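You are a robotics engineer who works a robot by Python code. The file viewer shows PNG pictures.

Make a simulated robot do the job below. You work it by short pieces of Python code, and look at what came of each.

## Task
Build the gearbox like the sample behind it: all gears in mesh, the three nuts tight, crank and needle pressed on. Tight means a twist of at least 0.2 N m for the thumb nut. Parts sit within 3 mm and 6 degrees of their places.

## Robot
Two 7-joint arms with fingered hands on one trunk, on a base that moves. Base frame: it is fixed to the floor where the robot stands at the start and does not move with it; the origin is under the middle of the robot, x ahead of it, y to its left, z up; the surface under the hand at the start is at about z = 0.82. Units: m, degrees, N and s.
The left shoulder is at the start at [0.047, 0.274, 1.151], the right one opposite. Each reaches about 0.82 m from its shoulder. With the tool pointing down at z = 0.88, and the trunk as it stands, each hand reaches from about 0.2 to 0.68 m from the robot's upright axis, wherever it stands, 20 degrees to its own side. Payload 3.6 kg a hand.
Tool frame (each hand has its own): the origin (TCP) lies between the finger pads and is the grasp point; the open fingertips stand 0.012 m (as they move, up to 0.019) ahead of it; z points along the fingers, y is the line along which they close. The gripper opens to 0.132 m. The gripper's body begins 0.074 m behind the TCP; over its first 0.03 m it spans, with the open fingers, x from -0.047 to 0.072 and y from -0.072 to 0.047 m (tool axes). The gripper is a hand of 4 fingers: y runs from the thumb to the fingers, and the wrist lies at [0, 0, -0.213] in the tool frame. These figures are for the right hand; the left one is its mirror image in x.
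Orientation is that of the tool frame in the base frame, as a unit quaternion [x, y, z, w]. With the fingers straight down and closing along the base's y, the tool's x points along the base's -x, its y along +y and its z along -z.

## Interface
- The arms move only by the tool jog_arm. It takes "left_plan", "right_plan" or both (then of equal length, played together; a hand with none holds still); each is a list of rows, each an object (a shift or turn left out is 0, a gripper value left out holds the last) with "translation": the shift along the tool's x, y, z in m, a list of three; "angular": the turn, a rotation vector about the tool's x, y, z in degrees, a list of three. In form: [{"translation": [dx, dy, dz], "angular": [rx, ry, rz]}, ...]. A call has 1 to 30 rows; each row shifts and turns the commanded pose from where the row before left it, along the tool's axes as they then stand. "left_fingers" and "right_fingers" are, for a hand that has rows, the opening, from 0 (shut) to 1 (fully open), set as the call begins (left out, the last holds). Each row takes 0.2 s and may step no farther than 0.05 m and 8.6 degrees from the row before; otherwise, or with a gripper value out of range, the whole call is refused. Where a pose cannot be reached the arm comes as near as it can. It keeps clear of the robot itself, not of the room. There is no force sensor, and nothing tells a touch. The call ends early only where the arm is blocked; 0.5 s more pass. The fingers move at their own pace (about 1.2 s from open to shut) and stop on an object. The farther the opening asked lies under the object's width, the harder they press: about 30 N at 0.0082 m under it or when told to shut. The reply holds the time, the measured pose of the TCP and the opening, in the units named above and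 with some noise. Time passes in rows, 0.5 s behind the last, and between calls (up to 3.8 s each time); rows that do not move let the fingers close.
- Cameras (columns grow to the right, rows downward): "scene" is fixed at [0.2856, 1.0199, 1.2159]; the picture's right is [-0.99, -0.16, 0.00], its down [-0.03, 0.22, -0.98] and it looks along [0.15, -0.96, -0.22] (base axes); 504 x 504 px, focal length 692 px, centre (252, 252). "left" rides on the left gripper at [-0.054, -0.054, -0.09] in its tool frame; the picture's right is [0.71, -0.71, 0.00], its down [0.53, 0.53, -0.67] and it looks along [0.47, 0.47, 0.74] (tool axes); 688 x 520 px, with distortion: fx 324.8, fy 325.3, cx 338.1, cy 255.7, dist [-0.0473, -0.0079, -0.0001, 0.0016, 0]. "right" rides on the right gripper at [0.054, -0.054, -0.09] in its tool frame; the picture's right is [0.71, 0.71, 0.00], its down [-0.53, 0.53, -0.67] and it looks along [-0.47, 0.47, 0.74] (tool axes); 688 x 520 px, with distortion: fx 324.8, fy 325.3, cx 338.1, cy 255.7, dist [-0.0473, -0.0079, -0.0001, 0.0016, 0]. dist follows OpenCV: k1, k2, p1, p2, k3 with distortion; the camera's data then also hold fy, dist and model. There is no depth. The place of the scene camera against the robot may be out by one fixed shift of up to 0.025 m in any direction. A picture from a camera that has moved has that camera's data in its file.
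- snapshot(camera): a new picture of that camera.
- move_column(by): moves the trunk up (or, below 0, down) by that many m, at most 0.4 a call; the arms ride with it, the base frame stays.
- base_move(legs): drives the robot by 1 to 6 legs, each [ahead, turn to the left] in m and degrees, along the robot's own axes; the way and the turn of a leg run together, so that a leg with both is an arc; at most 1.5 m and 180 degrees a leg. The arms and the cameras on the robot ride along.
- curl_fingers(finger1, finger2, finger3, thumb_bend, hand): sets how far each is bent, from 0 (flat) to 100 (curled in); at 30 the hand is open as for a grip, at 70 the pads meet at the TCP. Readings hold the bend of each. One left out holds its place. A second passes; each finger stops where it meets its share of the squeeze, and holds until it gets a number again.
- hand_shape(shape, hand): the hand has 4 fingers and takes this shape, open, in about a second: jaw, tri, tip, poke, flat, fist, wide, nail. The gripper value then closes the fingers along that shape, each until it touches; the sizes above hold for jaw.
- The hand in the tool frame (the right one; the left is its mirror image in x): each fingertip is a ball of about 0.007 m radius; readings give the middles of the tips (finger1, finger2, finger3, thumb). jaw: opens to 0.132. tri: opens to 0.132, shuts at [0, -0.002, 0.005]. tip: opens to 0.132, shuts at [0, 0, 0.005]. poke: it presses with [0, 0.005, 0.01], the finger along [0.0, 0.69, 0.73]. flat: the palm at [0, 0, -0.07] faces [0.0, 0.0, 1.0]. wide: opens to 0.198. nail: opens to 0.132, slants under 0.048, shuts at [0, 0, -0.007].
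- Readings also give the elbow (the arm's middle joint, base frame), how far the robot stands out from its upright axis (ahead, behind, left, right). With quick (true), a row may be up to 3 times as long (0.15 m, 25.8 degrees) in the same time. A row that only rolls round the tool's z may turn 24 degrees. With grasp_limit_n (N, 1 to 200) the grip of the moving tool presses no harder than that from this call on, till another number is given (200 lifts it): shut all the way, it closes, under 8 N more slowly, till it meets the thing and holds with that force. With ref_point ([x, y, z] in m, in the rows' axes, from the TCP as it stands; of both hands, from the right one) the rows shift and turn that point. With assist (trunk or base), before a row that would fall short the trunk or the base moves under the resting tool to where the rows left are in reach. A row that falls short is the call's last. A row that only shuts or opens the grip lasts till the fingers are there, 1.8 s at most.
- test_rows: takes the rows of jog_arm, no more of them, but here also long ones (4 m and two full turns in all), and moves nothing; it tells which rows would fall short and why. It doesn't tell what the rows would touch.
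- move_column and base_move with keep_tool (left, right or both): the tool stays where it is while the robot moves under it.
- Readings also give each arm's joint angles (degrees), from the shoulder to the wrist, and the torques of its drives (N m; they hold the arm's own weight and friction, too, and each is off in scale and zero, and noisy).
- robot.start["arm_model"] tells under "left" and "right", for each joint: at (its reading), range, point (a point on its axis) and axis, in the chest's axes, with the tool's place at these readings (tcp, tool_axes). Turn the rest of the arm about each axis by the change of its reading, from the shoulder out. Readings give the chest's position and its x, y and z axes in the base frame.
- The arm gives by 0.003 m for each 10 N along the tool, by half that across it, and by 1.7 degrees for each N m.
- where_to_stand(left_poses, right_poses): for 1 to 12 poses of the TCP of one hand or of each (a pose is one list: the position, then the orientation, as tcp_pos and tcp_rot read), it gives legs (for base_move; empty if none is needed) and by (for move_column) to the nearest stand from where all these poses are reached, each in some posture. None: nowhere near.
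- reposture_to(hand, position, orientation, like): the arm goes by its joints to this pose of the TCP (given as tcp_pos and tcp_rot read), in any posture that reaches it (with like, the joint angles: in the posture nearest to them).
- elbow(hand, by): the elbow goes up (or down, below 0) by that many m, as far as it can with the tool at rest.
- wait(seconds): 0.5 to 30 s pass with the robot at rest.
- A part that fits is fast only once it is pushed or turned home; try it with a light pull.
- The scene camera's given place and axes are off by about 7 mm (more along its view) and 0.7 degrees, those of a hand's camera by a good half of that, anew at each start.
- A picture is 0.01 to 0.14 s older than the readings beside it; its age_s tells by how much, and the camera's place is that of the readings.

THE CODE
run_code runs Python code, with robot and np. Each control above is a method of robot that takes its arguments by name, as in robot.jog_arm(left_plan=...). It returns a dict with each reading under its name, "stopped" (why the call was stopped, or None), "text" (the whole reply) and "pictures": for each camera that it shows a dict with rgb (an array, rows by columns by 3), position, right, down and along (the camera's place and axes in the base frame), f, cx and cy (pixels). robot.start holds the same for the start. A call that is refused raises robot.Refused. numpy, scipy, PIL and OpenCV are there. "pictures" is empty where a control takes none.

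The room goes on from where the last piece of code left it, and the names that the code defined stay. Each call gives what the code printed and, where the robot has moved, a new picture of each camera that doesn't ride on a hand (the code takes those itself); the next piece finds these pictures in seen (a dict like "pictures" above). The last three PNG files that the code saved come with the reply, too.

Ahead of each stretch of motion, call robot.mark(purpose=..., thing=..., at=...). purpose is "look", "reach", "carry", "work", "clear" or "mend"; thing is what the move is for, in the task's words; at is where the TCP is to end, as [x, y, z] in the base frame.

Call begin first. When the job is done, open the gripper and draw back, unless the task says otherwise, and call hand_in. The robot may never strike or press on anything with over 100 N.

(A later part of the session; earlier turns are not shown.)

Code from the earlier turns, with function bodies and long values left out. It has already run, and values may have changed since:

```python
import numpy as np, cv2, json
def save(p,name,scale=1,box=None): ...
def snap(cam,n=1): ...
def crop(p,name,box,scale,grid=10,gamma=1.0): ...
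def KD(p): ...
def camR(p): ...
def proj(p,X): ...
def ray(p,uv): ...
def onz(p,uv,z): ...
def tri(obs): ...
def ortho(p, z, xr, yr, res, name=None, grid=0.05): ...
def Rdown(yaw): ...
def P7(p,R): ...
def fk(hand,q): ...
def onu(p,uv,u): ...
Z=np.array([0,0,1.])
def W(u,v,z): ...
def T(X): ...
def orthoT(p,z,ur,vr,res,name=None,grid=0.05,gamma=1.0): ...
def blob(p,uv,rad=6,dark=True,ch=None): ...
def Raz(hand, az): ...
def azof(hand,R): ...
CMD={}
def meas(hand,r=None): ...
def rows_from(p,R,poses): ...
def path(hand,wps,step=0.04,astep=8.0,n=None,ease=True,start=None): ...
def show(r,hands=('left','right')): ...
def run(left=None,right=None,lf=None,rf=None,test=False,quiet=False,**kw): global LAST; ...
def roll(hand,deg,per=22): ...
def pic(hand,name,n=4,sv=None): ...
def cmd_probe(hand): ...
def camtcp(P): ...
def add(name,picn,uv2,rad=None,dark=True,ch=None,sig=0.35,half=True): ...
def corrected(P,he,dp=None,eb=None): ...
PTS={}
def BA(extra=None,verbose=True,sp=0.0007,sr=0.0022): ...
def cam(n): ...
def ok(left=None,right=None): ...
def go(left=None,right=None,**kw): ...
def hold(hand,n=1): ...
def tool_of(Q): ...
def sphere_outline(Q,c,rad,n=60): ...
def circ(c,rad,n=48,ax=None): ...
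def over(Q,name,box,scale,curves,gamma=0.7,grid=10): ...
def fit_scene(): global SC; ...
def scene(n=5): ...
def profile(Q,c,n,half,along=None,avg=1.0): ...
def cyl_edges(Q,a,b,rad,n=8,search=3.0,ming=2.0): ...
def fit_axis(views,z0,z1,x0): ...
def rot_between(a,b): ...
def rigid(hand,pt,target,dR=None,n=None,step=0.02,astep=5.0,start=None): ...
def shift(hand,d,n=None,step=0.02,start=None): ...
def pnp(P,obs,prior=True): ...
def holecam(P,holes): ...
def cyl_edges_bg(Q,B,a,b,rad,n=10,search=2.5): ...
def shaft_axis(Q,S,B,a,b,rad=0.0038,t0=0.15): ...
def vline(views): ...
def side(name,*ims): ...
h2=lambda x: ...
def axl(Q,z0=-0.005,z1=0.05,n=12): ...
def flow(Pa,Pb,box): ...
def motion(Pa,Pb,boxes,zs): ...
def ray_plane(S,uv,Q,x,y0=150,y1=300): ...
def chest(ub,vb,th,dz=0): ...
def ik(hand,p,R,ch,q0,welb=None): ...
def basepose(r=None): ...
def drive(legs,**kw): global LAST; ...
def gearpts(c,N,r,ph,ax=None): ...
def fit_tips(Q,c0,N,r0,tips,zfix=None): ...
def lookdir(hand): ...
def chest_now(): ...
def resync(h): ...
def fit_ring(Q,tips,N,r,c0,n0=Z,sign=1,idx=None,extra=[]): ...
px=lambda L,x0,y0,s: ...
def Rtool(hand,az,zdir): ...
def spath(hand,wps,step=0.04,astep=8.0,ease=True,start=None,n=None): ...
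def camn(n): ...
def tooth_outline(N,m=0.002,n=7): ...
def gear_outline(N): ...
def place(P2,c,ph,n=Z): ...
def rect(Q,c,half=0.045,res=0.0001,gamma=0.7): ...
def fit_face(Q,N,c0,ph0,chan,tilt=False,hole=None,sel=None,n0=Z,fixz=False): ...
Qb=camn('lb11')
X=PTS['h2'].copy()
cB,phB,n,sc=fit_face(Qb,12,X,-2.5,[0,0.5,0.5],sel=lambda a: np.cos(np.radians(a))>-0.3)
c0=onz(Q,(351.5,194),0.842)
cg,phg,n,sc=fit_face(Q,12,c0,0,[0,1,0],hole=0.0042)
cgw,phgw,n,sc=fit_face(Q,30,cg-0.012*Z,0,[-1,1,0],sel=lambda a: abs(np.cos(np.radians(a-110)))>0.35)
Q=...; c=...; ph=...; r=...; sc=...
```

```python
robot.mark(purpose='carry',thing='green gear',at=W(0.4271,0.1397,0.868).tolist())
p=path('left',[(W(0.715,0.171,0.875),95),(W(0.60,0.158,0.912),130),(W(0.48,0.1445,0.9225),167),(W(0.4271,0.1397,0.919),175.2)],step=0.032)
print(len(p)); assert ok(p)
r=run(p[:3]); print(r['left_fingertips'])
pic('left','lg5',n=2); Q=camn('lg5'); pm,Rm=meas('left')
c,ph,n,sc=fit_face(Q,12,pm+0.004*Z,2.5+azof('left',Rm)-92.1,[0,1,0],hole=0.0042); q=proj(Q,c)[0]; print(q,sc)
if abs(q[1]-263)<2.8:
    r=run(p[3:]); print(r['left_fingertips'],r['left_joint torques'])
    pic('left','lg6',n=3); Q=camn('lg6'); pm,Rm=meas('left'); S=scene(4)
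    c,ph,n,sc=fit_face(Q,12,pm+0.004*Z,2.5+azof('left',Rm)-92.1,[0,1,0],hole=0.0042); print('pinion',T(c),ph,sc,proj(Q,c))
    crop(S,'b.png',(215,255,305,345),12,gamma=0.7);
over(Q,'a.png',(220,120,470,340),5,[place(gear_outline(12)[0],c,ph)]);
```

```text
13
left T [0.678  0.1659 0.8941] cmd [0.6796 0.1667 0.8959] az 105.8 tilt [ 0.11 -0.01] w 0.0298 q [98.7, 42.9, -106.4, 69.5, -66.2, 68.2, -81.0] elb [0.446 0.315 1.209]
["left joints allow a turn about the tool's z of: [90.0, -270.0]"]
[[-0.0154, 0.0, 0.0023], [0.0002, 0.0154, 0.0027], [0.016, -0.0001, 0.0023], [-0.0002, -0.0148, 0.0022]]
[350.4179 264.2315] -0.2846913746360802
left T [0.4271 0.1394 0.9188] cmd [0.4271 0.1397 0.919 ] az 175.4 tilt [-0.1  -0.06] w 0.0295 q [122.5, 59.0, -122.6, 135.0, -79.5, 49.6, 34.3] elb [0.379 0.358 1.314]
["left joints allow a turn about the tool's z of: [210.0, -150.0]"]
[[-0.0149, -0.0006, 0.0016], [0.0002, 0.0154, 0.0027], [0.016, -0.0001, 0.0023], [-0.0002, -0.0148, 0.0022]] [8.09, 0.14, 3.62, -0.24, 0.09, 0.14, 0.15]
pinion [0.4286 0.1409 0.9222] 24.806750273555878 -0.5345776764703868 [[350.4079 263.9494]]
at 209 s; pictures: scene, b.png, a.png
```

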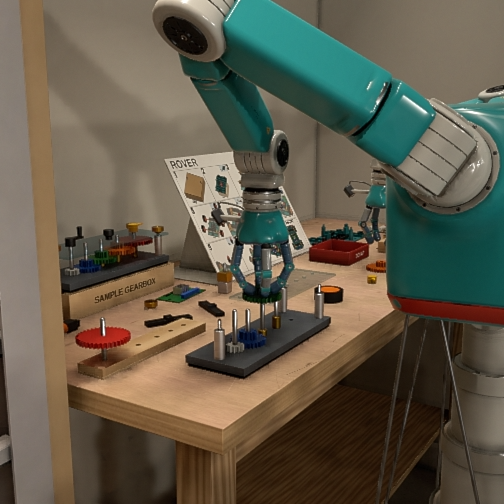

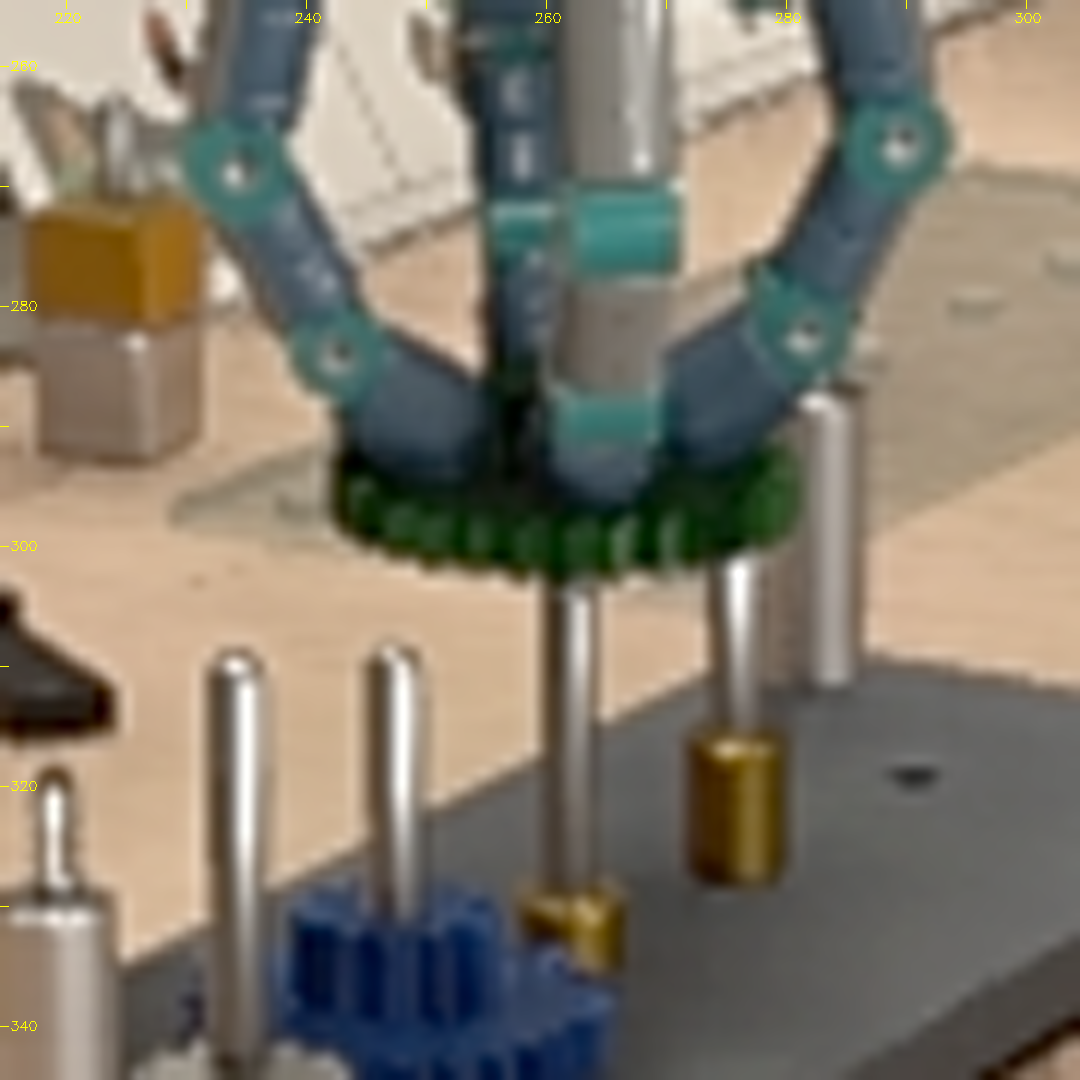

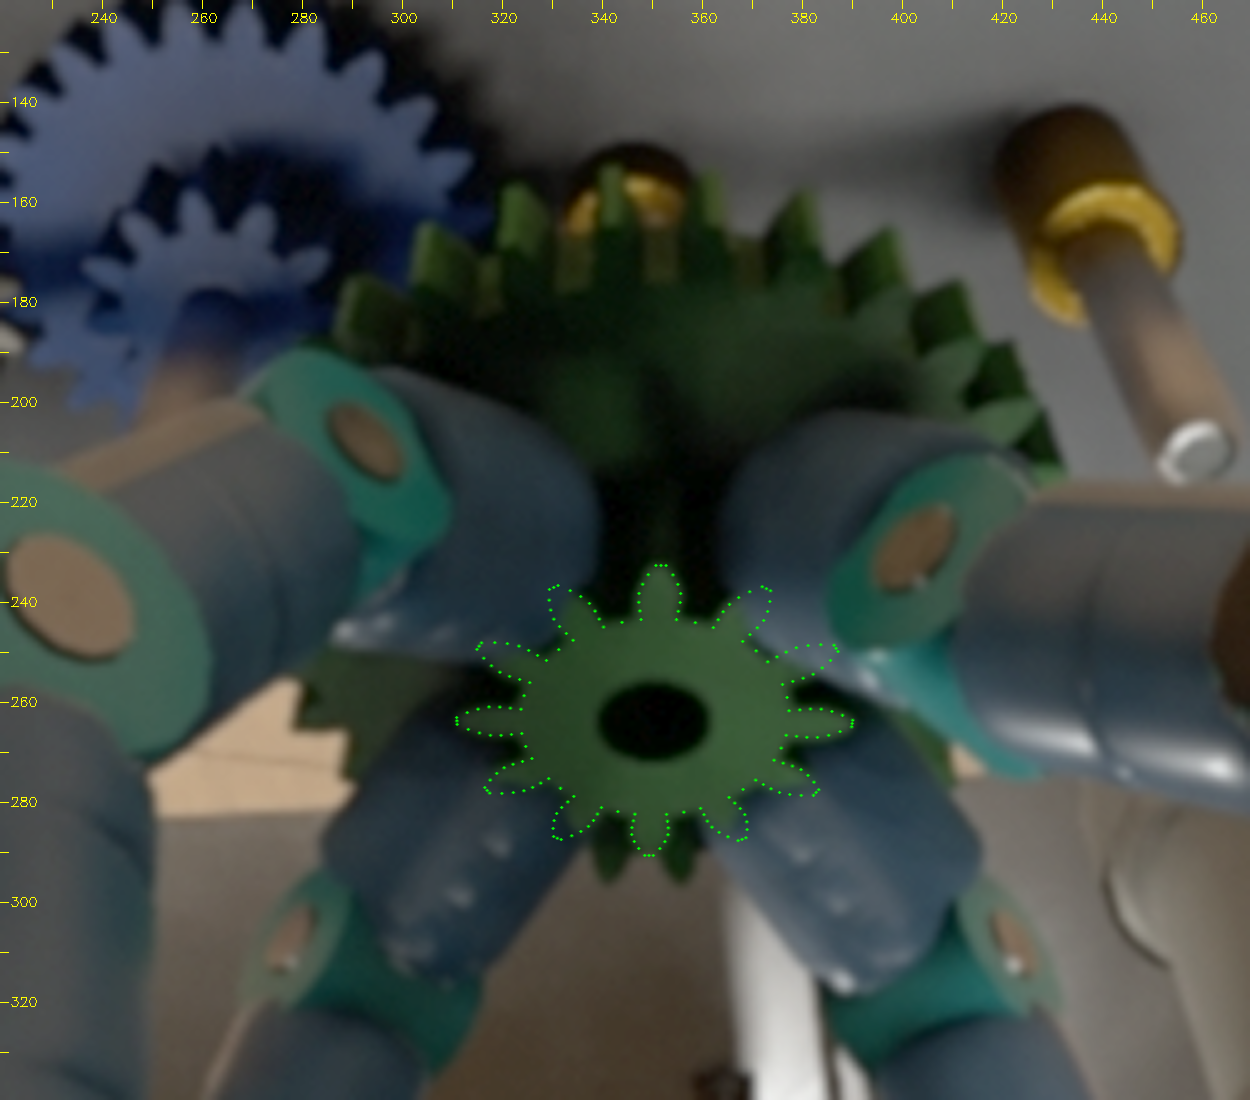

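```python
def lag(h): return (meas(h)[0][2]-CMD[h][0][2])*1e3
az=175.2
r=go(path('left',[(W(0.4271,0.1397,0.906),az)],n=3)); print(lag('left'),r['left_joint torques'])
if lag('left')<0.3:
    r=go(path('left',[(W(0.4271,0.1396,0.882),az),(W(0.4271,0.1396,0.8735),az)],step=0.011)); print(lag('left'),r['left_joint torques'])
    if lag('left')<0.3:
        r=go(path('left',[(W(0.4271,0.1396,0.8678),az)],n=2)); print(lag('left'),r['left_joint torques'])
pic('left','lg7',n=3); Q=camn('lg7'); S=scene(4)
crop(Q,'a.png',(200,120,480,360),5,gamma=0.7); crop(S,'b.png',(215,275,305,365),12,gamma=0.7);
```

```text
left T [0.427  0.1394 0.9048] cmd [0.4271 0.1397 0.906 ] az 175.3 tilt [-0.2  -0.12] w 0.0294 q [120.7, 57.6, -123.2, 134.7, -82.1, 48.3, 36.0] elb [0.382 0.358 1.307]
["left joints allow a turn about the tool's z of: [210.0, -150.0]"]
-1.1999999999999789 [8.69, 1.09, 3.22, 0.15, -0.02, 0.11, 0.16]
left T [0.4263 0.1406 0.8719] cmd [0.4271 0.1396 0.8735] az 175.2 tilt [-0.26 -0.02] w 0.0291 q [116.1, 54.6, -124.8, 133.8, -89.3, 45.8, 40.6] elb [0.404 0.349 1.288]
["left joints allow a turn about the tool's z of: [210.0, -130.0]"]
-1.6000000000000458 [8.93, 1.39, 3.45, 0.51, -0.02, 0.06, 0.14]
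left T [0.4273 0.1404 0.8665] cmd [0.4271 0.1396 0.8678] az 175.3 tilt [-0.2  -0.12] w 0.0292 q [116.0, 53.6, -126.0, 133.5, -90.4, 44.4, 41.5] elb [0.4   0.343 1.288]
["left joints allow a turn about the tool's z of: [210.0, -130.0]"]
-1.2999999999999678 [8.48, 0.8, 3.5, 0.31, -0.08, 0.04, 0.2]
at 212 s; pictures: scene, a.png, b.png
```

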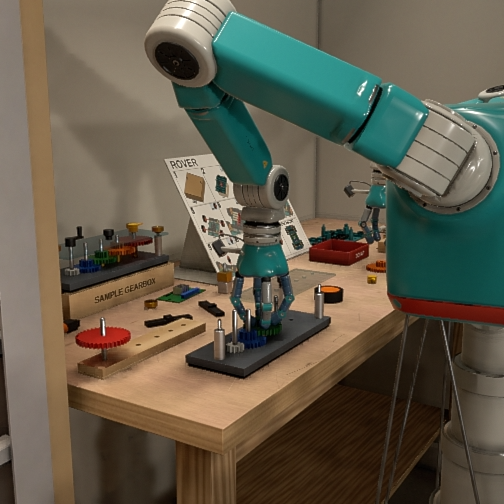

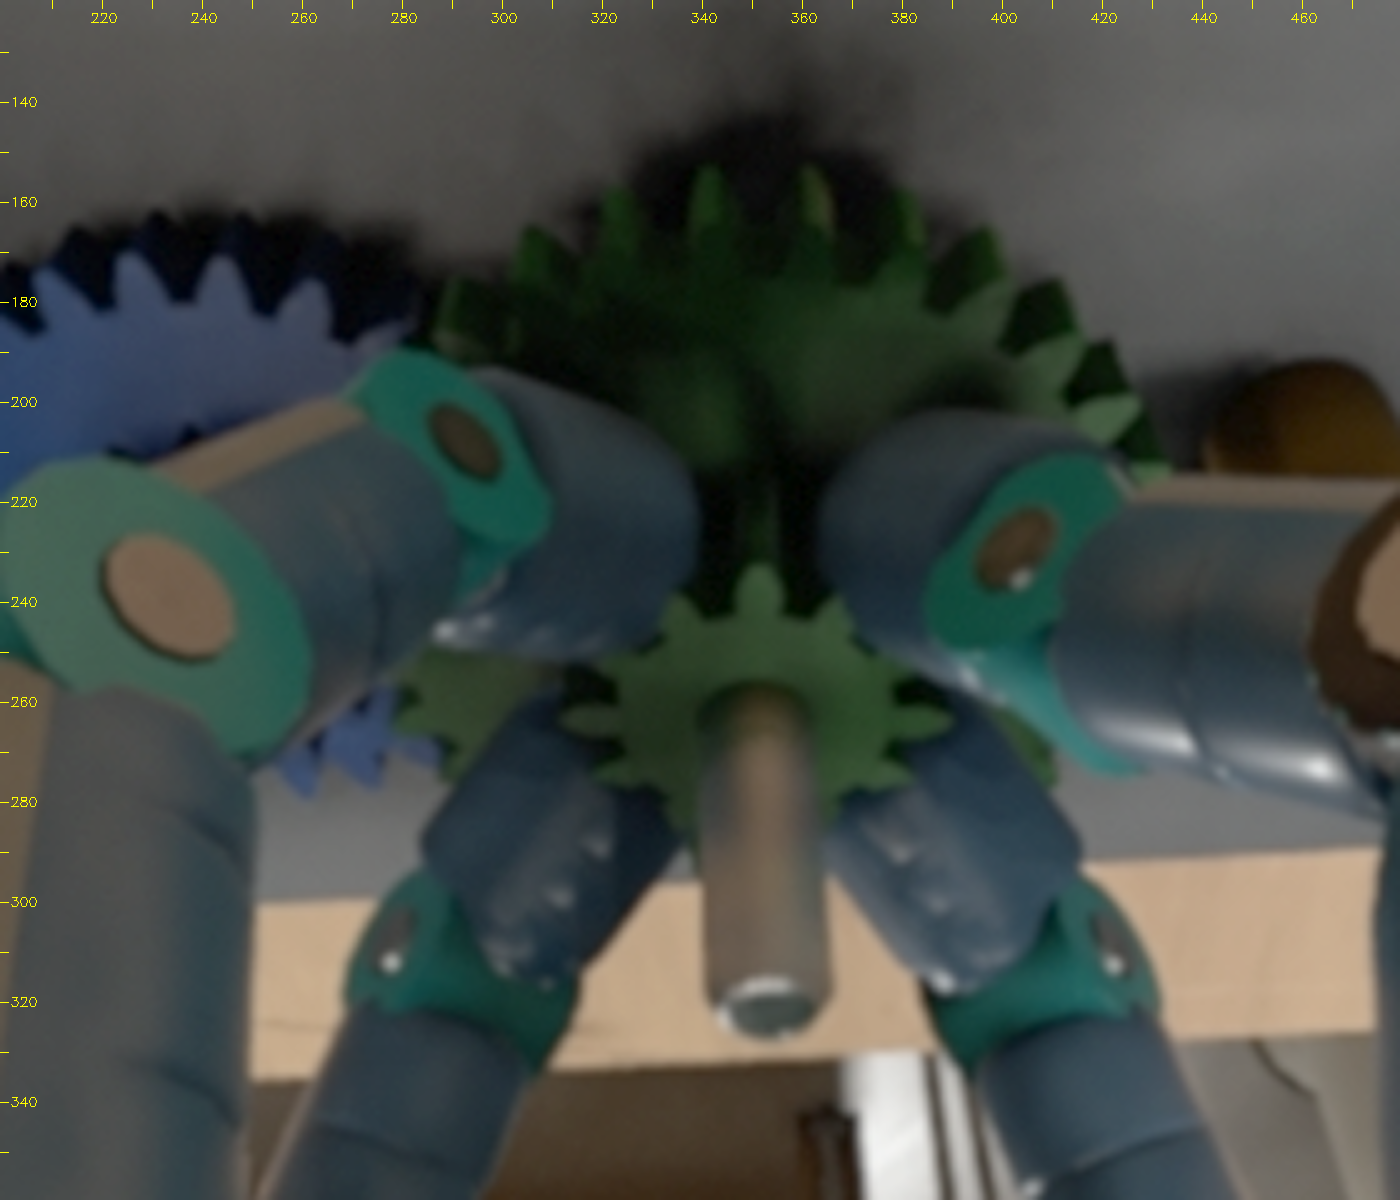

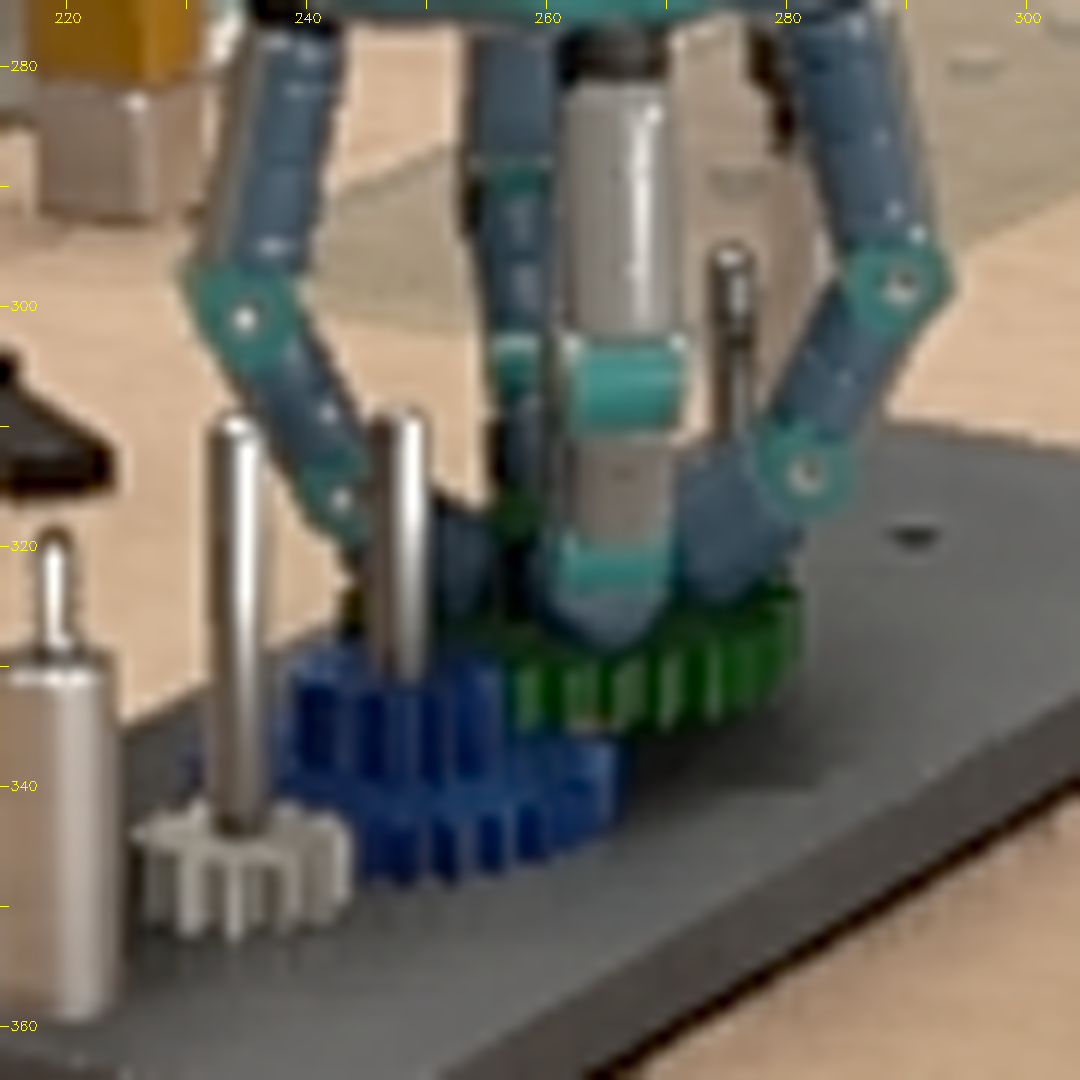

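```python
robot.mark(purpose='clear',thing='green gear',at=W(0.46,0.16,0.945).tolist())
pl=hold('left',1)+path('left',[(W(0.4271,0.1396,0.915),az),(W(0.46,0.16,0.947),az),(W(0.54,0.29,0.955),180),(W(0.5735,0.3487,0.94),180)],step=0.036)
pr=path('right',[(W(0.4542,-0.4517,0.865),188),(W(0.4542,-0.4517,0.8432),189.4)],step=0.014)
print(len(pl),len(pr)); assert ok(pl,pr)
r=run(pl[:4],lf=0.040/0.132)
pic('left','lg8',n=3); S=scene(4); crop(S,'b.png',(215,275,305,365),12,gamma=0.7)
robot.mark(purpose='reach',thing='orange gear',at=W(0.4542,-0.4517,0.841).tolist())
r=run(pl[4:],pr)
print(r['right_fingertips'],r['right_joint torques'])
pic('left','lr1',sv='l.png'); pic('right','ro2'); Q=camn('ro2')
c,ph,n,sc=fit_face(Q,12,W(0.4542,-0.4519,0.8425),9.4,[.5,.5,0],hole=0.0042); print('pinion',T(c),ph,sc,proj(Q,c))
over(Q,'a.png',(240,140,440,340),6,[place(gear_outline(12)[0],c,ph)]);
Qb=camn('lg8'); X=PTS['h3'].copy(); X[2]=0.871
cG,phG,n,sc=fit_face(Qb,12,X,-5,[0,1,0],sel=lambda a: np.cos(np.radians(a))>-0.3); print('green pinion',T(cG),phG,sc)
```

```text
11 5
left T [0.4539 0.1578 0.945 ] cmd [0.4534 0.1555 0.9447] az 175.3 tilt [-0.2  -0.12] w 0.0402 q [123.6, 64.0, -121.2, 130.3, -72.8, 54.7, 23.5] elb [0.357 0.381 1.316]
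["left joints allow a turn about the tool's z of: [200.0, -160.0]"]
left T [0.574  0.3486 0.9369] cmd [0.5735 0.3487 0.94  ] az 180.1 tilt [-0.13 -0.22] w 0.0402 q [110.4, 77.7, -121.6, 97.3, -66.8, 64.7, -17.7] elb [0.326 0.448 1.264]
right T [ 0.4564 -0.452   0.843 ] cmd [ 0.4542 -0.4517  0.8432] az 189.4 tilt [0. 0.] w 0.0427 q [59.2, 92.1, -75.2, 125.9, -95.5, 67.9, -5.1] elb [ 0.261 -0.634  1.169]
["left joints allow a turn about the tool's z of: [150.0, -190.0]", "right joints allow a turn about the tool's z of: [170.0, -160.0]"]
[[0.0266, -0.0002, 0.0054], [0.0008, 0.0274, 0.0045], [-0.0269, -0.0005, 0.0047], [-0.0001, -0.0269, 0.0043]] [7.31, 6.74, 4.82, 0.39, 0.04, 0.01, 0.01]
pinion [ 0.4544 -0.4513  0.8443] 9.474827071087319 -0.6454026672121923 [[332.4219 247.9311]]
green pinion [0.4293 0.1405 0.8701] 26.08713369435135 -0.48697294550295134
at 217 s; pictures: scene, b.png, l.png, a.png
```

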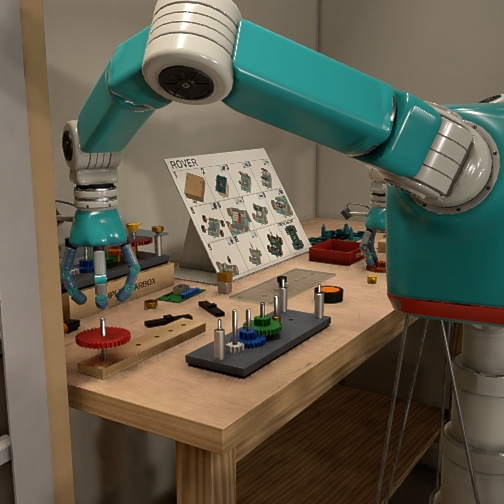

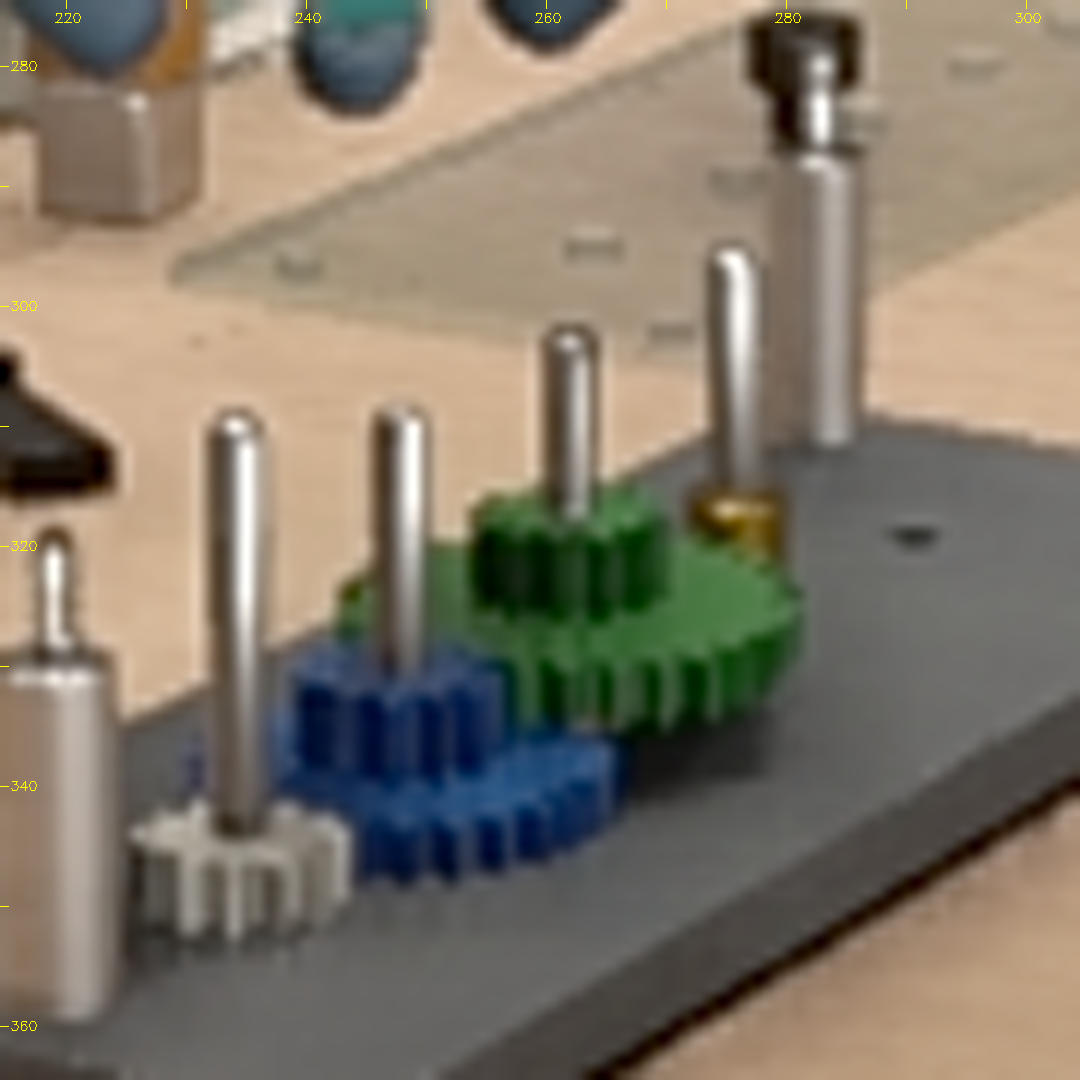

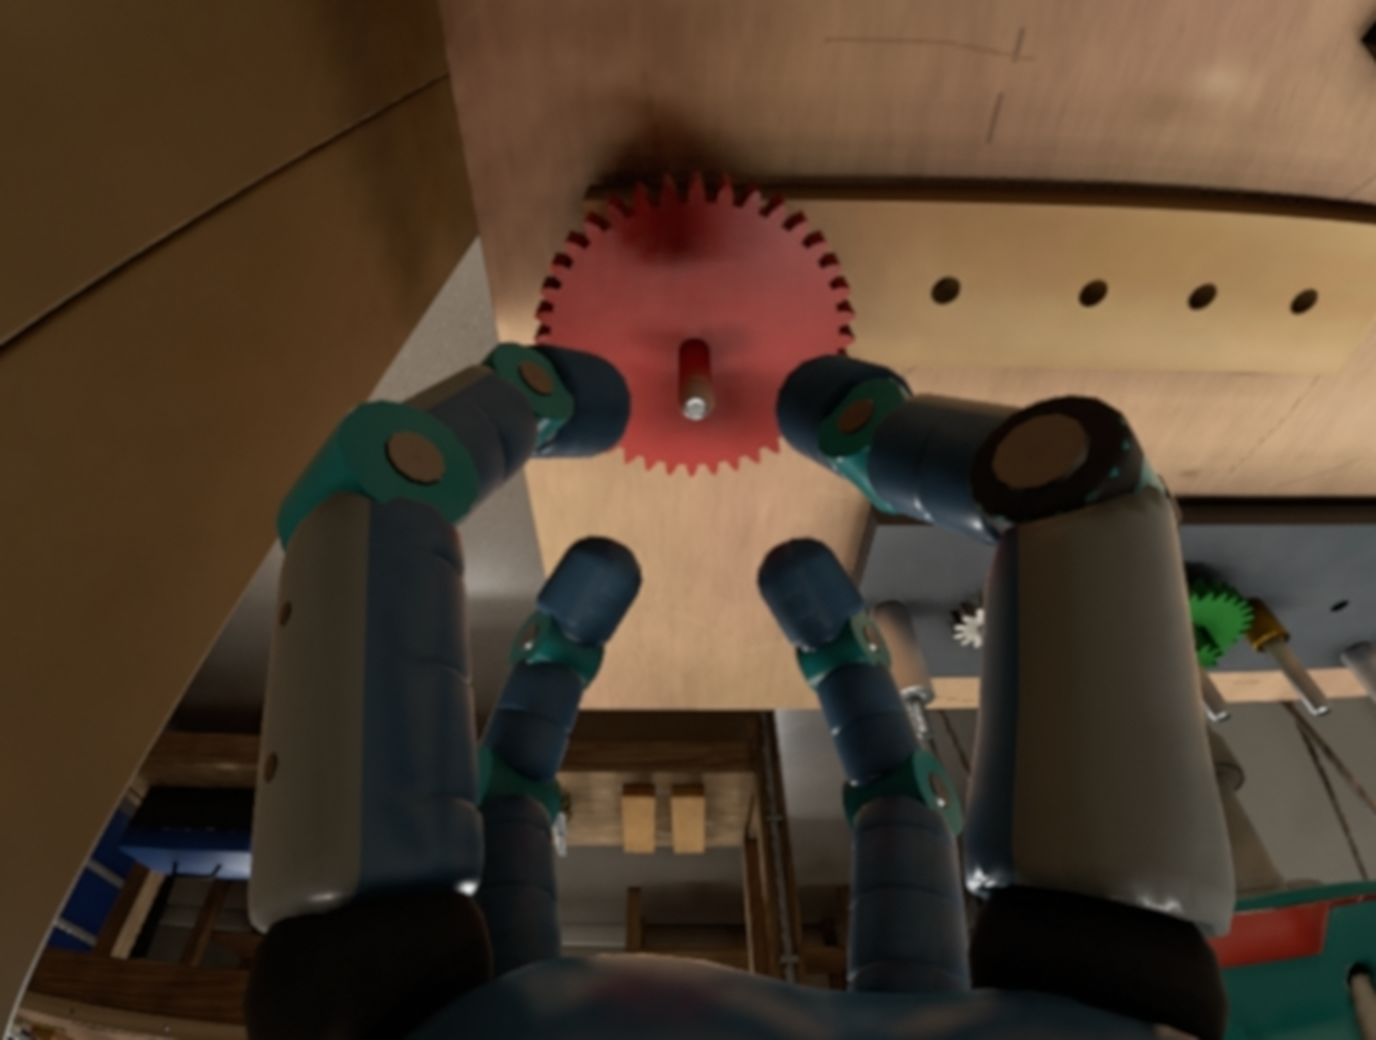

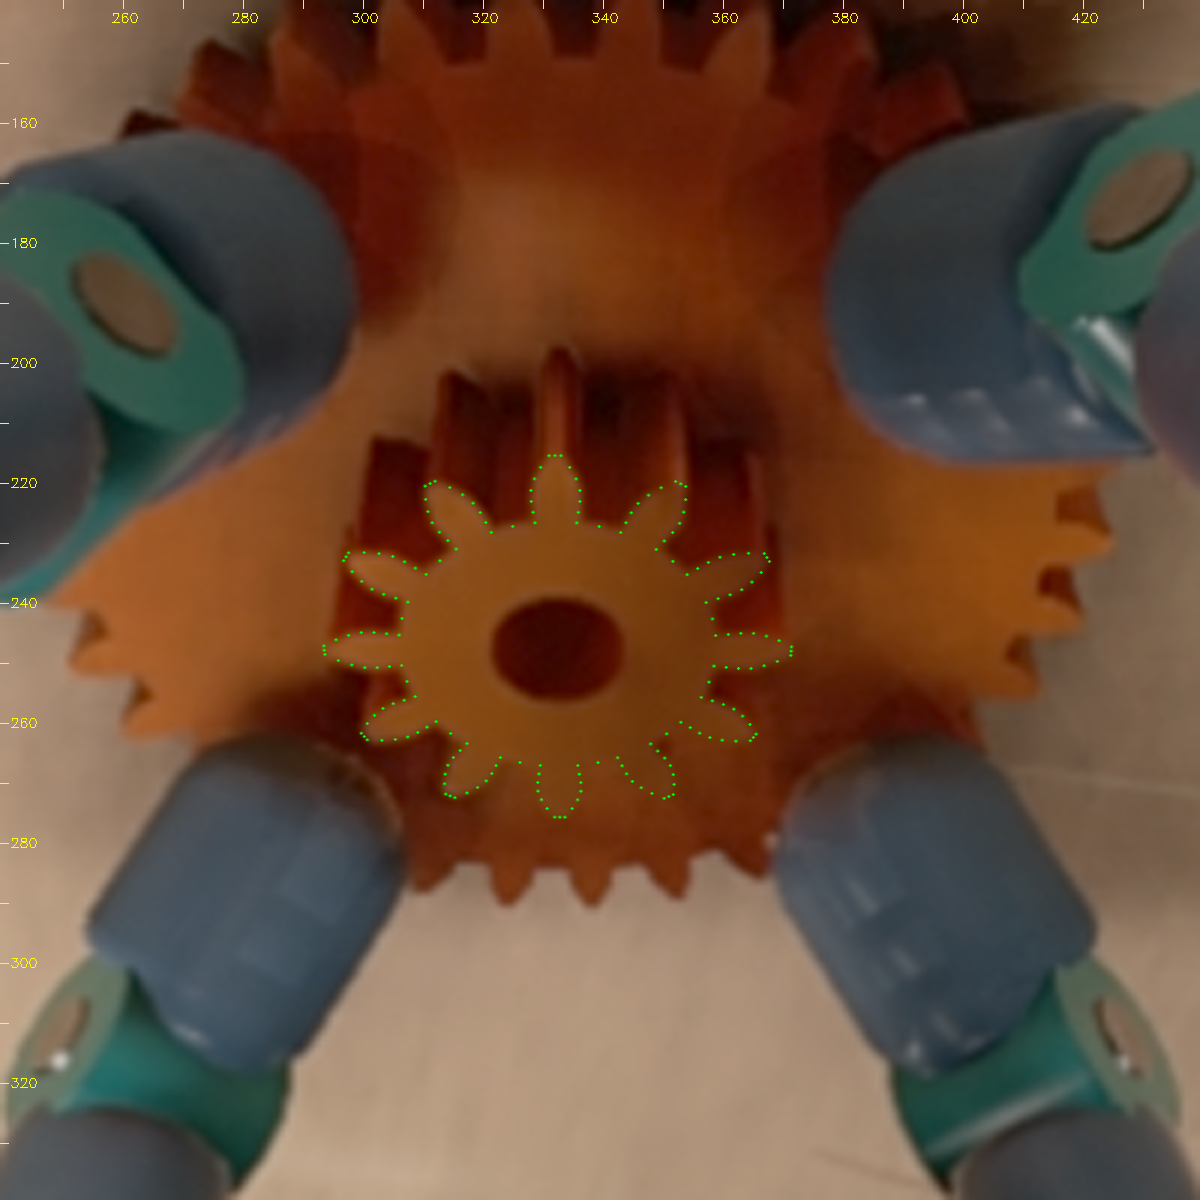

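```python
r=go(None,path('right',[(W(0.4532,-0.4508,0.8398),189.4)],n=2),rf=0.0295/0.132)
print(r['right_fingertips'],r['right_joint torques'])
pic('right','ro3',n=2); Q=camn('ro3')
c,ph,n,sc=fit_face(Q,12,W(0.4542,-0.4519,0.8425),9.4,[.5,.5,0],hole=0.0042); print('pinion',T(c),ph,sc,proj(Q,c))
if r['right_grip_width']>0.025 and T(meas('right')[0])[2]<0.8418:
    r=run(None,hold('right',1),rf=0.0215/0.132)
    print(r['right_fingertips'],r['right_joint torques'])
    pic('right','ro4'); Q=camn('ro4')
    c,ph,n,sc=fit_face(Q,12,W(0.4542,-0.4519,0.8425),9.4,[.5,.5,0],hole=0.0042); print('pinion',T(c),ph,sc,proj(Q,c))
over(Q,'a.png',(240,130,440,330),6,[place(gear_outline(12)[0],c,ph)]);
over(Qb,'b.png',(290,140,420,270),8,[place(gear_outline(12)[0],cG,phG)]);
```

```text
right T [ 0.4542 -0.4517  0.8383] cmd [ 0.4532 -0.4508  0.8398] az 189.4 tilt [-0.11  0.01] w 0.0307 q [58.8, 91.8, -75.4, 126.0, -96.1, 67.5, -4.6] elb [ 0.26  -0.637  1.166]
["right joints allow a turn about the tool's z of: [170.0, -160.0]"]
[[0.0167, 0.0, 0.0017], [0.0003, 0.017, 0.0024], [-0.0181, -0.0001, 0.0028], [-0.0002, -0.0176, 0.0024]] [6.72, 6.27, 4.68, -0.17, -0.04, -0.03, 0.03]
pinion [ 0.4535 -0.4525  0.8436] 9.130012231392074 -0.6446777548779455 [[337.963  253.2718]]
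right T [ 0.4543 -0.4517  0.8382] cmd [ 0.4532 -0.4508  0.8398] az 189.4 tilt [0. 0.] w 0.0293 q [58.8, 91.7, -75.4, 126.0, -96.2, 67.5, -4.6] elb [ 0.26  -0.637  1.166]
["right joints allow a turn about the tool's z of: [170.0, -160.0]"]
[[0.016, -0.0003, 0.0019], [-0.0004, 0.0154, 0.0025], [-0.0157, -0.0008, 0.0014], [0.0005, -0.0151, 0.0014]] [7.84, 5.83, 4.98, 0.25, 0.03, 0.05, 0.02]
pinion [ 0.4537 -0.4525  0.8441] 9.301034867610392 -0.46599779633235033 [[338.2455 254.3324]]
at 219 s; pictures: scene, a.png, b.png
```

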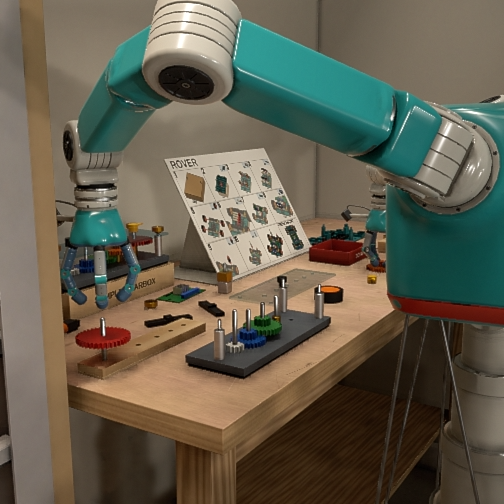

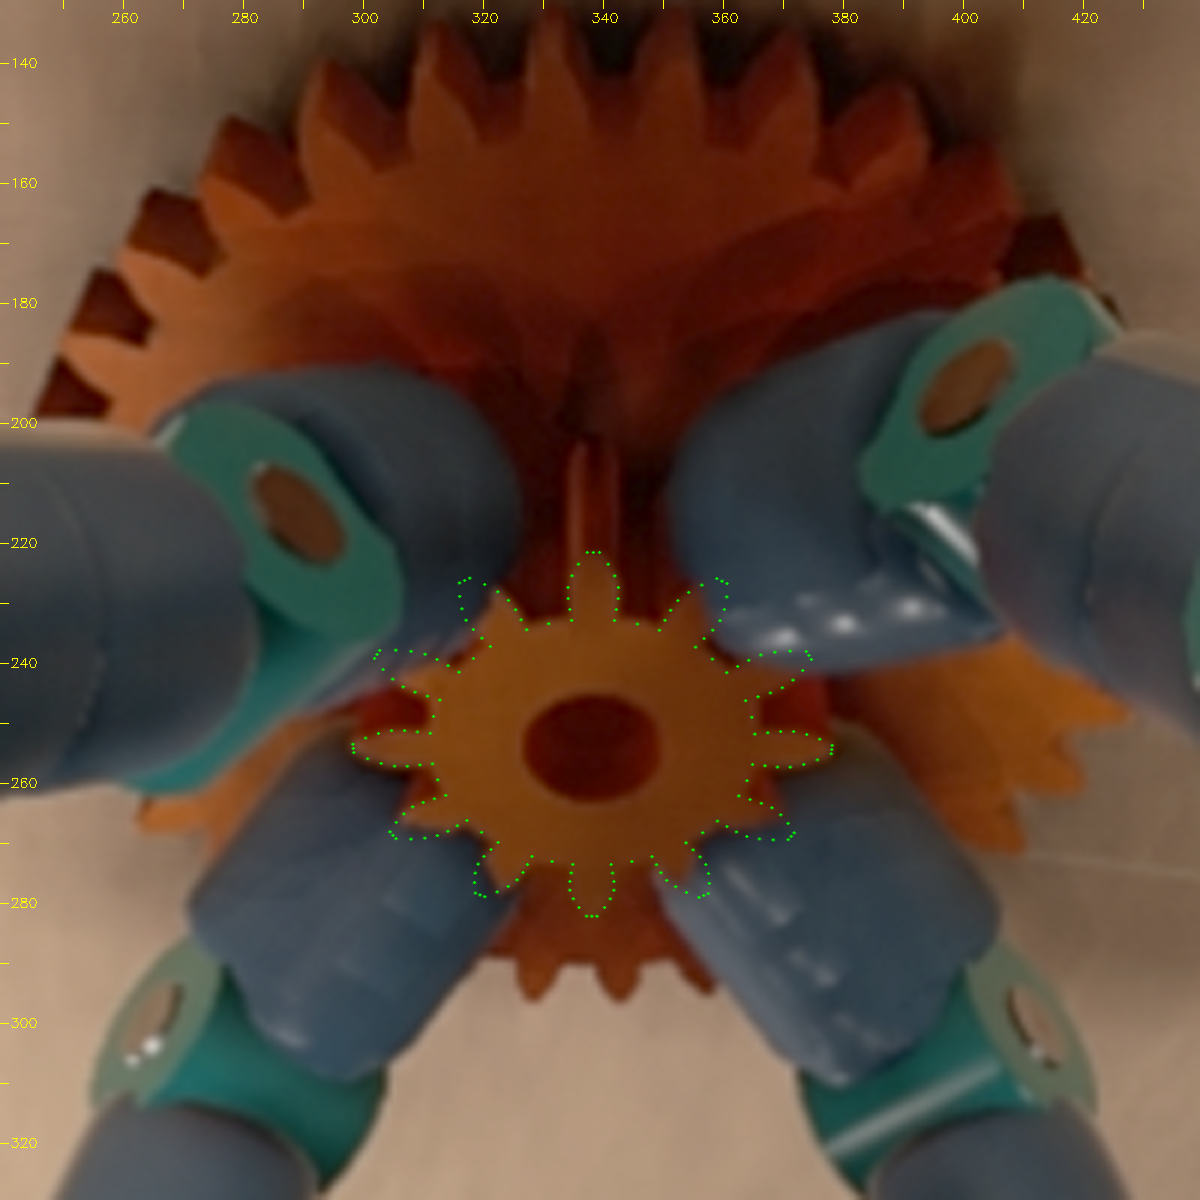

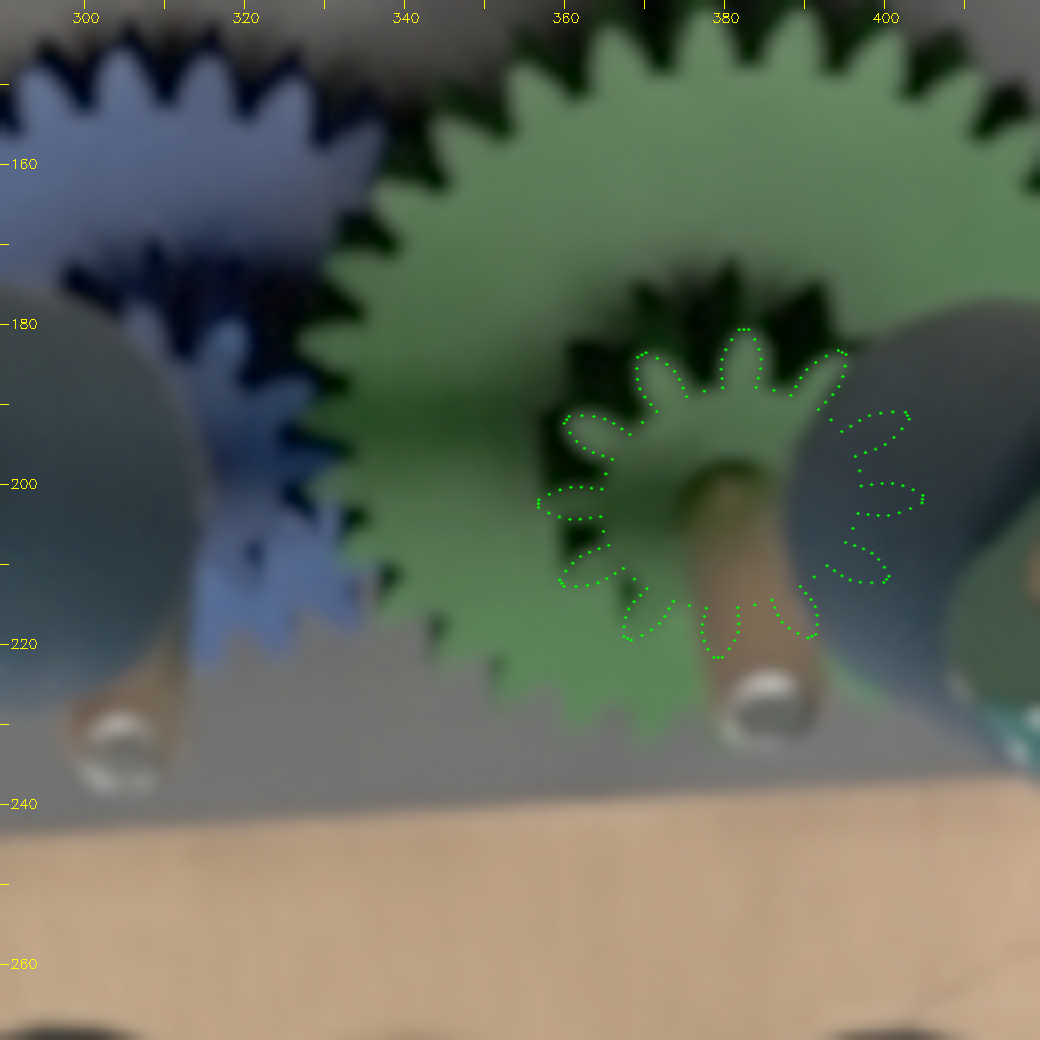

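```python
Qx=camn('lg6'); top4=onz(Qx,(459,210),0.895); top3c=camn('lg8')
print('shaft4 top by left cam',T(top4), 'shaft3',T(onz(top3c,(385.7,228.3),0.895)),'shaft2',T(onz(top3c,(304.5,233.8),0.895)))
X=top4.copy(); X[2]=0.898; print(proj(S,X))
robot.mark(purpose='carry',thing='orange gear',at=W(0.4277,0.0946,0.877).tolist())
p=path('right',[(W(0.452,-0.435,0.875),189),(W(0.445,-0.28,0.92),186),(W(0.432,-0.03,0.931),180),(W(0.4285,0.065,0.926),178.3),(W(0.4280,0.0945,0.9185),178.1)],step=0.04)
print(len(p),[T(x[0]).round(3).tolist() for x in p]); assert ok(None,p)
r=run(None,p[:3]); print(r['right_fingertips'])
pic('right','ro5',n=2); Q=camn('ro5'); pm,Rm=meas('right')
c,ph,n,sc=fit_face(Q,12,pm+0.005*Z,9.3+azof('right',Rm)%360-189.4,[.5,.5,0],hole=0.0042); q=proj(Q,c)[0]; print(q,sc)
if abs(q[1]-253.5)<2.8:
    r=run(None,p[3:]); print(r['right_fingertips'],r['right_joint torques'])
    pic('right','ro6',n=3); Q=camn('ro6'); pm,Rm=meas('right'); S=scene(4)
    c,ph,n,sc=fit_face(Q,12,pm+0.005*Z,9.3+azof('right',Rm)%360-189.4,[.5,.5,0],hole=0.0042); print('pinion',T(c),ph,sc,proj(Q,c))
    crop(S,'b.png',(230,250,320,340),12,gamma=0.7);
over(Q,'a.png',(200,100,470,340),5,[place(gear_outline(12)[0],c,ph)]);
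```

```text
shaft4 top by left cam [0.4295 0.0958 0.895 ] shaft3 [0.4291 0.1403 0.895 ] shaft2 [0.4291 0.1835 0.895 ]
[[275.1937 295.5875]]
16 [[0.453, -0.444, 0.86], [0.451, -0.418, 0.887], [0.449, -0.382, 0.901], [0.448, -0.345, 0.911], [0.446, -0.307, 0.917], [0.444, -0.268, 0.921], [0.442, -0.23, 0.924], [0.44, -0.191, 0.926], [0.438, -0.153, 0.928], [0.436, -0.114, 0.93], [0.434, -0.076, 0.931], [0.432, -0.037, 0.931], [0.431, 0.001, 0.93], [0.429, 0.04, 0.928], [0.428, 0.078, 0.924], [0.428, 0.094, 0.918]]
right hand would fall short: row 16 (row 16: the arm would meet the robot's body; short by 0.007 m and 0.0 degrees; the last pose is in reach with the trunk moved by -0.2 m; with assist the robot looks for a place from which the rows are in reach)
right fingertips at the last pose, as now bent (base frame): [[0.436, -0.094, 0.916], [0.416, -0.085, 0.916], [0.425, -0.064, 0.916], [0.445, -0.074, 0.916]]
Traceback (most recent call last):
  File "code126", line 7, in <module>
    print(len(p),[T(x[0]).round(3).tolist() for x in p]); assert ok(None,p)
                                                                 ~~^^^^^^^^
AssertionError
at 219 s; pictures: scene
```

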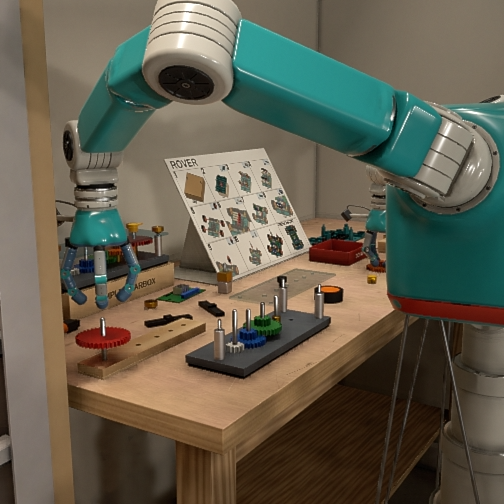

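```python
def P7(hand,u,v,z,az): return list(W(u,v,z))+list(Raz(hand,az).as_quat())
w=robot.where_to_stand(right_poses=[P7('right',0.428,0.0946,0.92,178),P7('right',0.428,0.0946,0.877,178),P7('right',0.416,0.115,0.95,180),P7('right',0.416,0.115,0.915,180),P7('right',0.585,-0.18,0.845,0),P7('right',0.396,-0.541,0.85,180)],left_poses=[P7('left',0.5735,0.3487,0.89,180),P7('left',0.427,0.045,0.96,180)])
print(w['text'])
```

```text
legs: [[0.0, -90.0], [-0.075, 0.0], [0.0, 90.0]]
by: 0.0
at 219 s; pictures: scene
```

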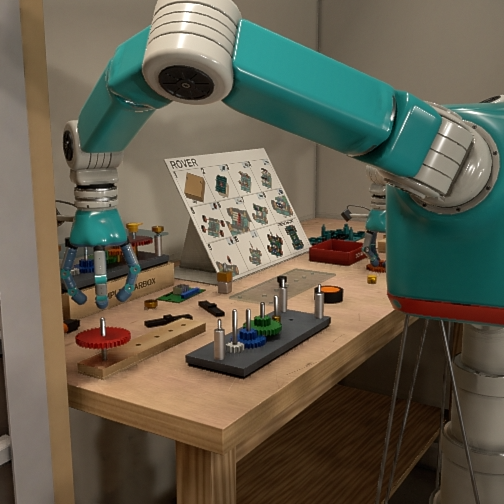

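```python
for d in (0.03,0.04,0.05,0.06):
    p=path('right',[(W(0.452+d,-0.435,0.875),189),(W(0.445+d,-0.28,0.92),186),(W(0.432+d,-0.03,0.931),180),(W(0.428+d,0.0945,0.92),178.1),(W(0.428+d,0.0945,0.875),178.1)],step=0.045)
    a=ok(None,p)
    p=path('right',[(W(0.585+d,-0.18,0.85),180),(W(0.55+d,-0.1,0.95),180),(W(0.416+d,0.115,0.95),180),(W(0.416+d,0.115,0.91),180)],step=0.045)
    print(d,a,ok(None,p))
```

```text
right hand would fall short: row 15 (row 15: the arm would meet the robot's body; short by 0.014 m and 0.0 degrees; the last pose is in reach with the trunk moved by -0.25 m; with assist the robot looks for a place from which the rows are in reach)
right fingertips at the last pose, as now bent (base frame): [[0.464, -0.106, 0.873], [0.443, -0.096, 0.873], [0.453, -0.076, 0.873], [0.472, -0.085, 0.873]]
right hand would fall short: row 16, 17 (row 16: the arm would meet the robot's body; short by 0.01 m and 0.0 degrees; the last pose is in reach with the trunk moved by -0.3 m; with assist the robot looks for a place from which the rows are in reach)
right fingertips at the last pose, as now bent (base frame): [[0.461, -0.082, 0.908], [0.44, -0.074, 0.908], [0.449, -0.053, 0.908], [0.469, -0.062, 0.908]]
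0.03 False False
right hand would fall short: row 15 (row 15: the arm would meet the robot's body; short by 0.015 m and 0.0 degrees; the last pose is in reach with the trunk moved by -0.25 m; with assist the robot looks for a place from which the rows are in reach)
right fingertips at the last pose, as now bent (base frame): [[0.473, -0.11, 0.872], [0.453, -0.1, 0.872], [0.462, -0.08, 0.872], [0.482, -0.09, 0.872]]
right hand would fall short: row 17, 18 (row 17: the arm would meet the robot's body; short by 0.013 m and 0.0 degrees; the last pose is in reach with the trunk moved by -0.3 m; with assist the robot looks for a place from which the rows are in reach)
right fingertips at the last pose, as now bent (base frame): [[0.471, -0.086, 0.907], [0.45, -0.077, 0.907], [0.459, -0.056, 0.907], [0.479, -0.066, 0.907]]
0.04 False False
right hand would fall short: row 15 (row 15: the arm would meet the robot's body; short by 0.016 m and 0.0 degrees; the last pose is in reach with the trunk moved by -0.25 m; with assist the robot looks for a place from which the rows are in reach)
right fingertips at the last pose, as now bent (base frame): [[0.483, -0.114, 0.872], [0.462, -0.104, 0.872], [0.471, -0.084, 0.872], [0.491, -0.093, 0.872]]
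right hand would fall short: row 17, 18 (row 17: the arm would meet the robot's body; short by 0.013 m and 0.0 degrees; no clear posture reaches the last pose from here; it does with the base 0.1 m ahead and 0.0 to the left and the trunk moved by -0.3; it does with the tool turned by [6.0, -14.0, 0.0] degrees about the base axes; with assist the robot looks for a place from which the rows are in reach)
right fingertips at the last pose, as now bent (base frame): [[0.48, -0.09, 0.907], [0.459, -0.081, 0.907], [0.468, -0.06, 0.907], [0.488, -0.069, 0.907]]
0.05 False False
right hand would fall short: row 15 (row 15: the arm would meet the robot's body; short by 0.019 m and 0.0 degrees; the last pose is in reach with the trunk moved by -0.25 m; with assist the robot looks for a place from which the rows are in reach)
right fingertips at the last pose, as now bent (base frame): [[0.492, -0.117, 0.872], [0.471, -0.108, 0.872], [0.481, -0.087, 0.872], [0.5, -0.097, 0.872]]
right hand would fall short: row 17, 18 (row 17: the arm would meet the robot's body; short by 0.016 m and 0.0 degrees; no clear posture reaches the last pose from here; it does with the base 0.1 m ahead and 0.0 to the left and the trunk moved by -0.3; it does with the tool turned by [6.0, -14.0, 0.0] degrees about the base axes; with assist the robot looks for a place from which the rows are in reach)
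right fingertips at the last pose, as now bent (base frame): [[0.489, -0.094, 0.907], [0.468, -0.085, 0.907], [0.477, -0.064, 0.907], [0.497, -0.073, 0.907]]
0.06 False False
at 219 s; pictures: scene
```

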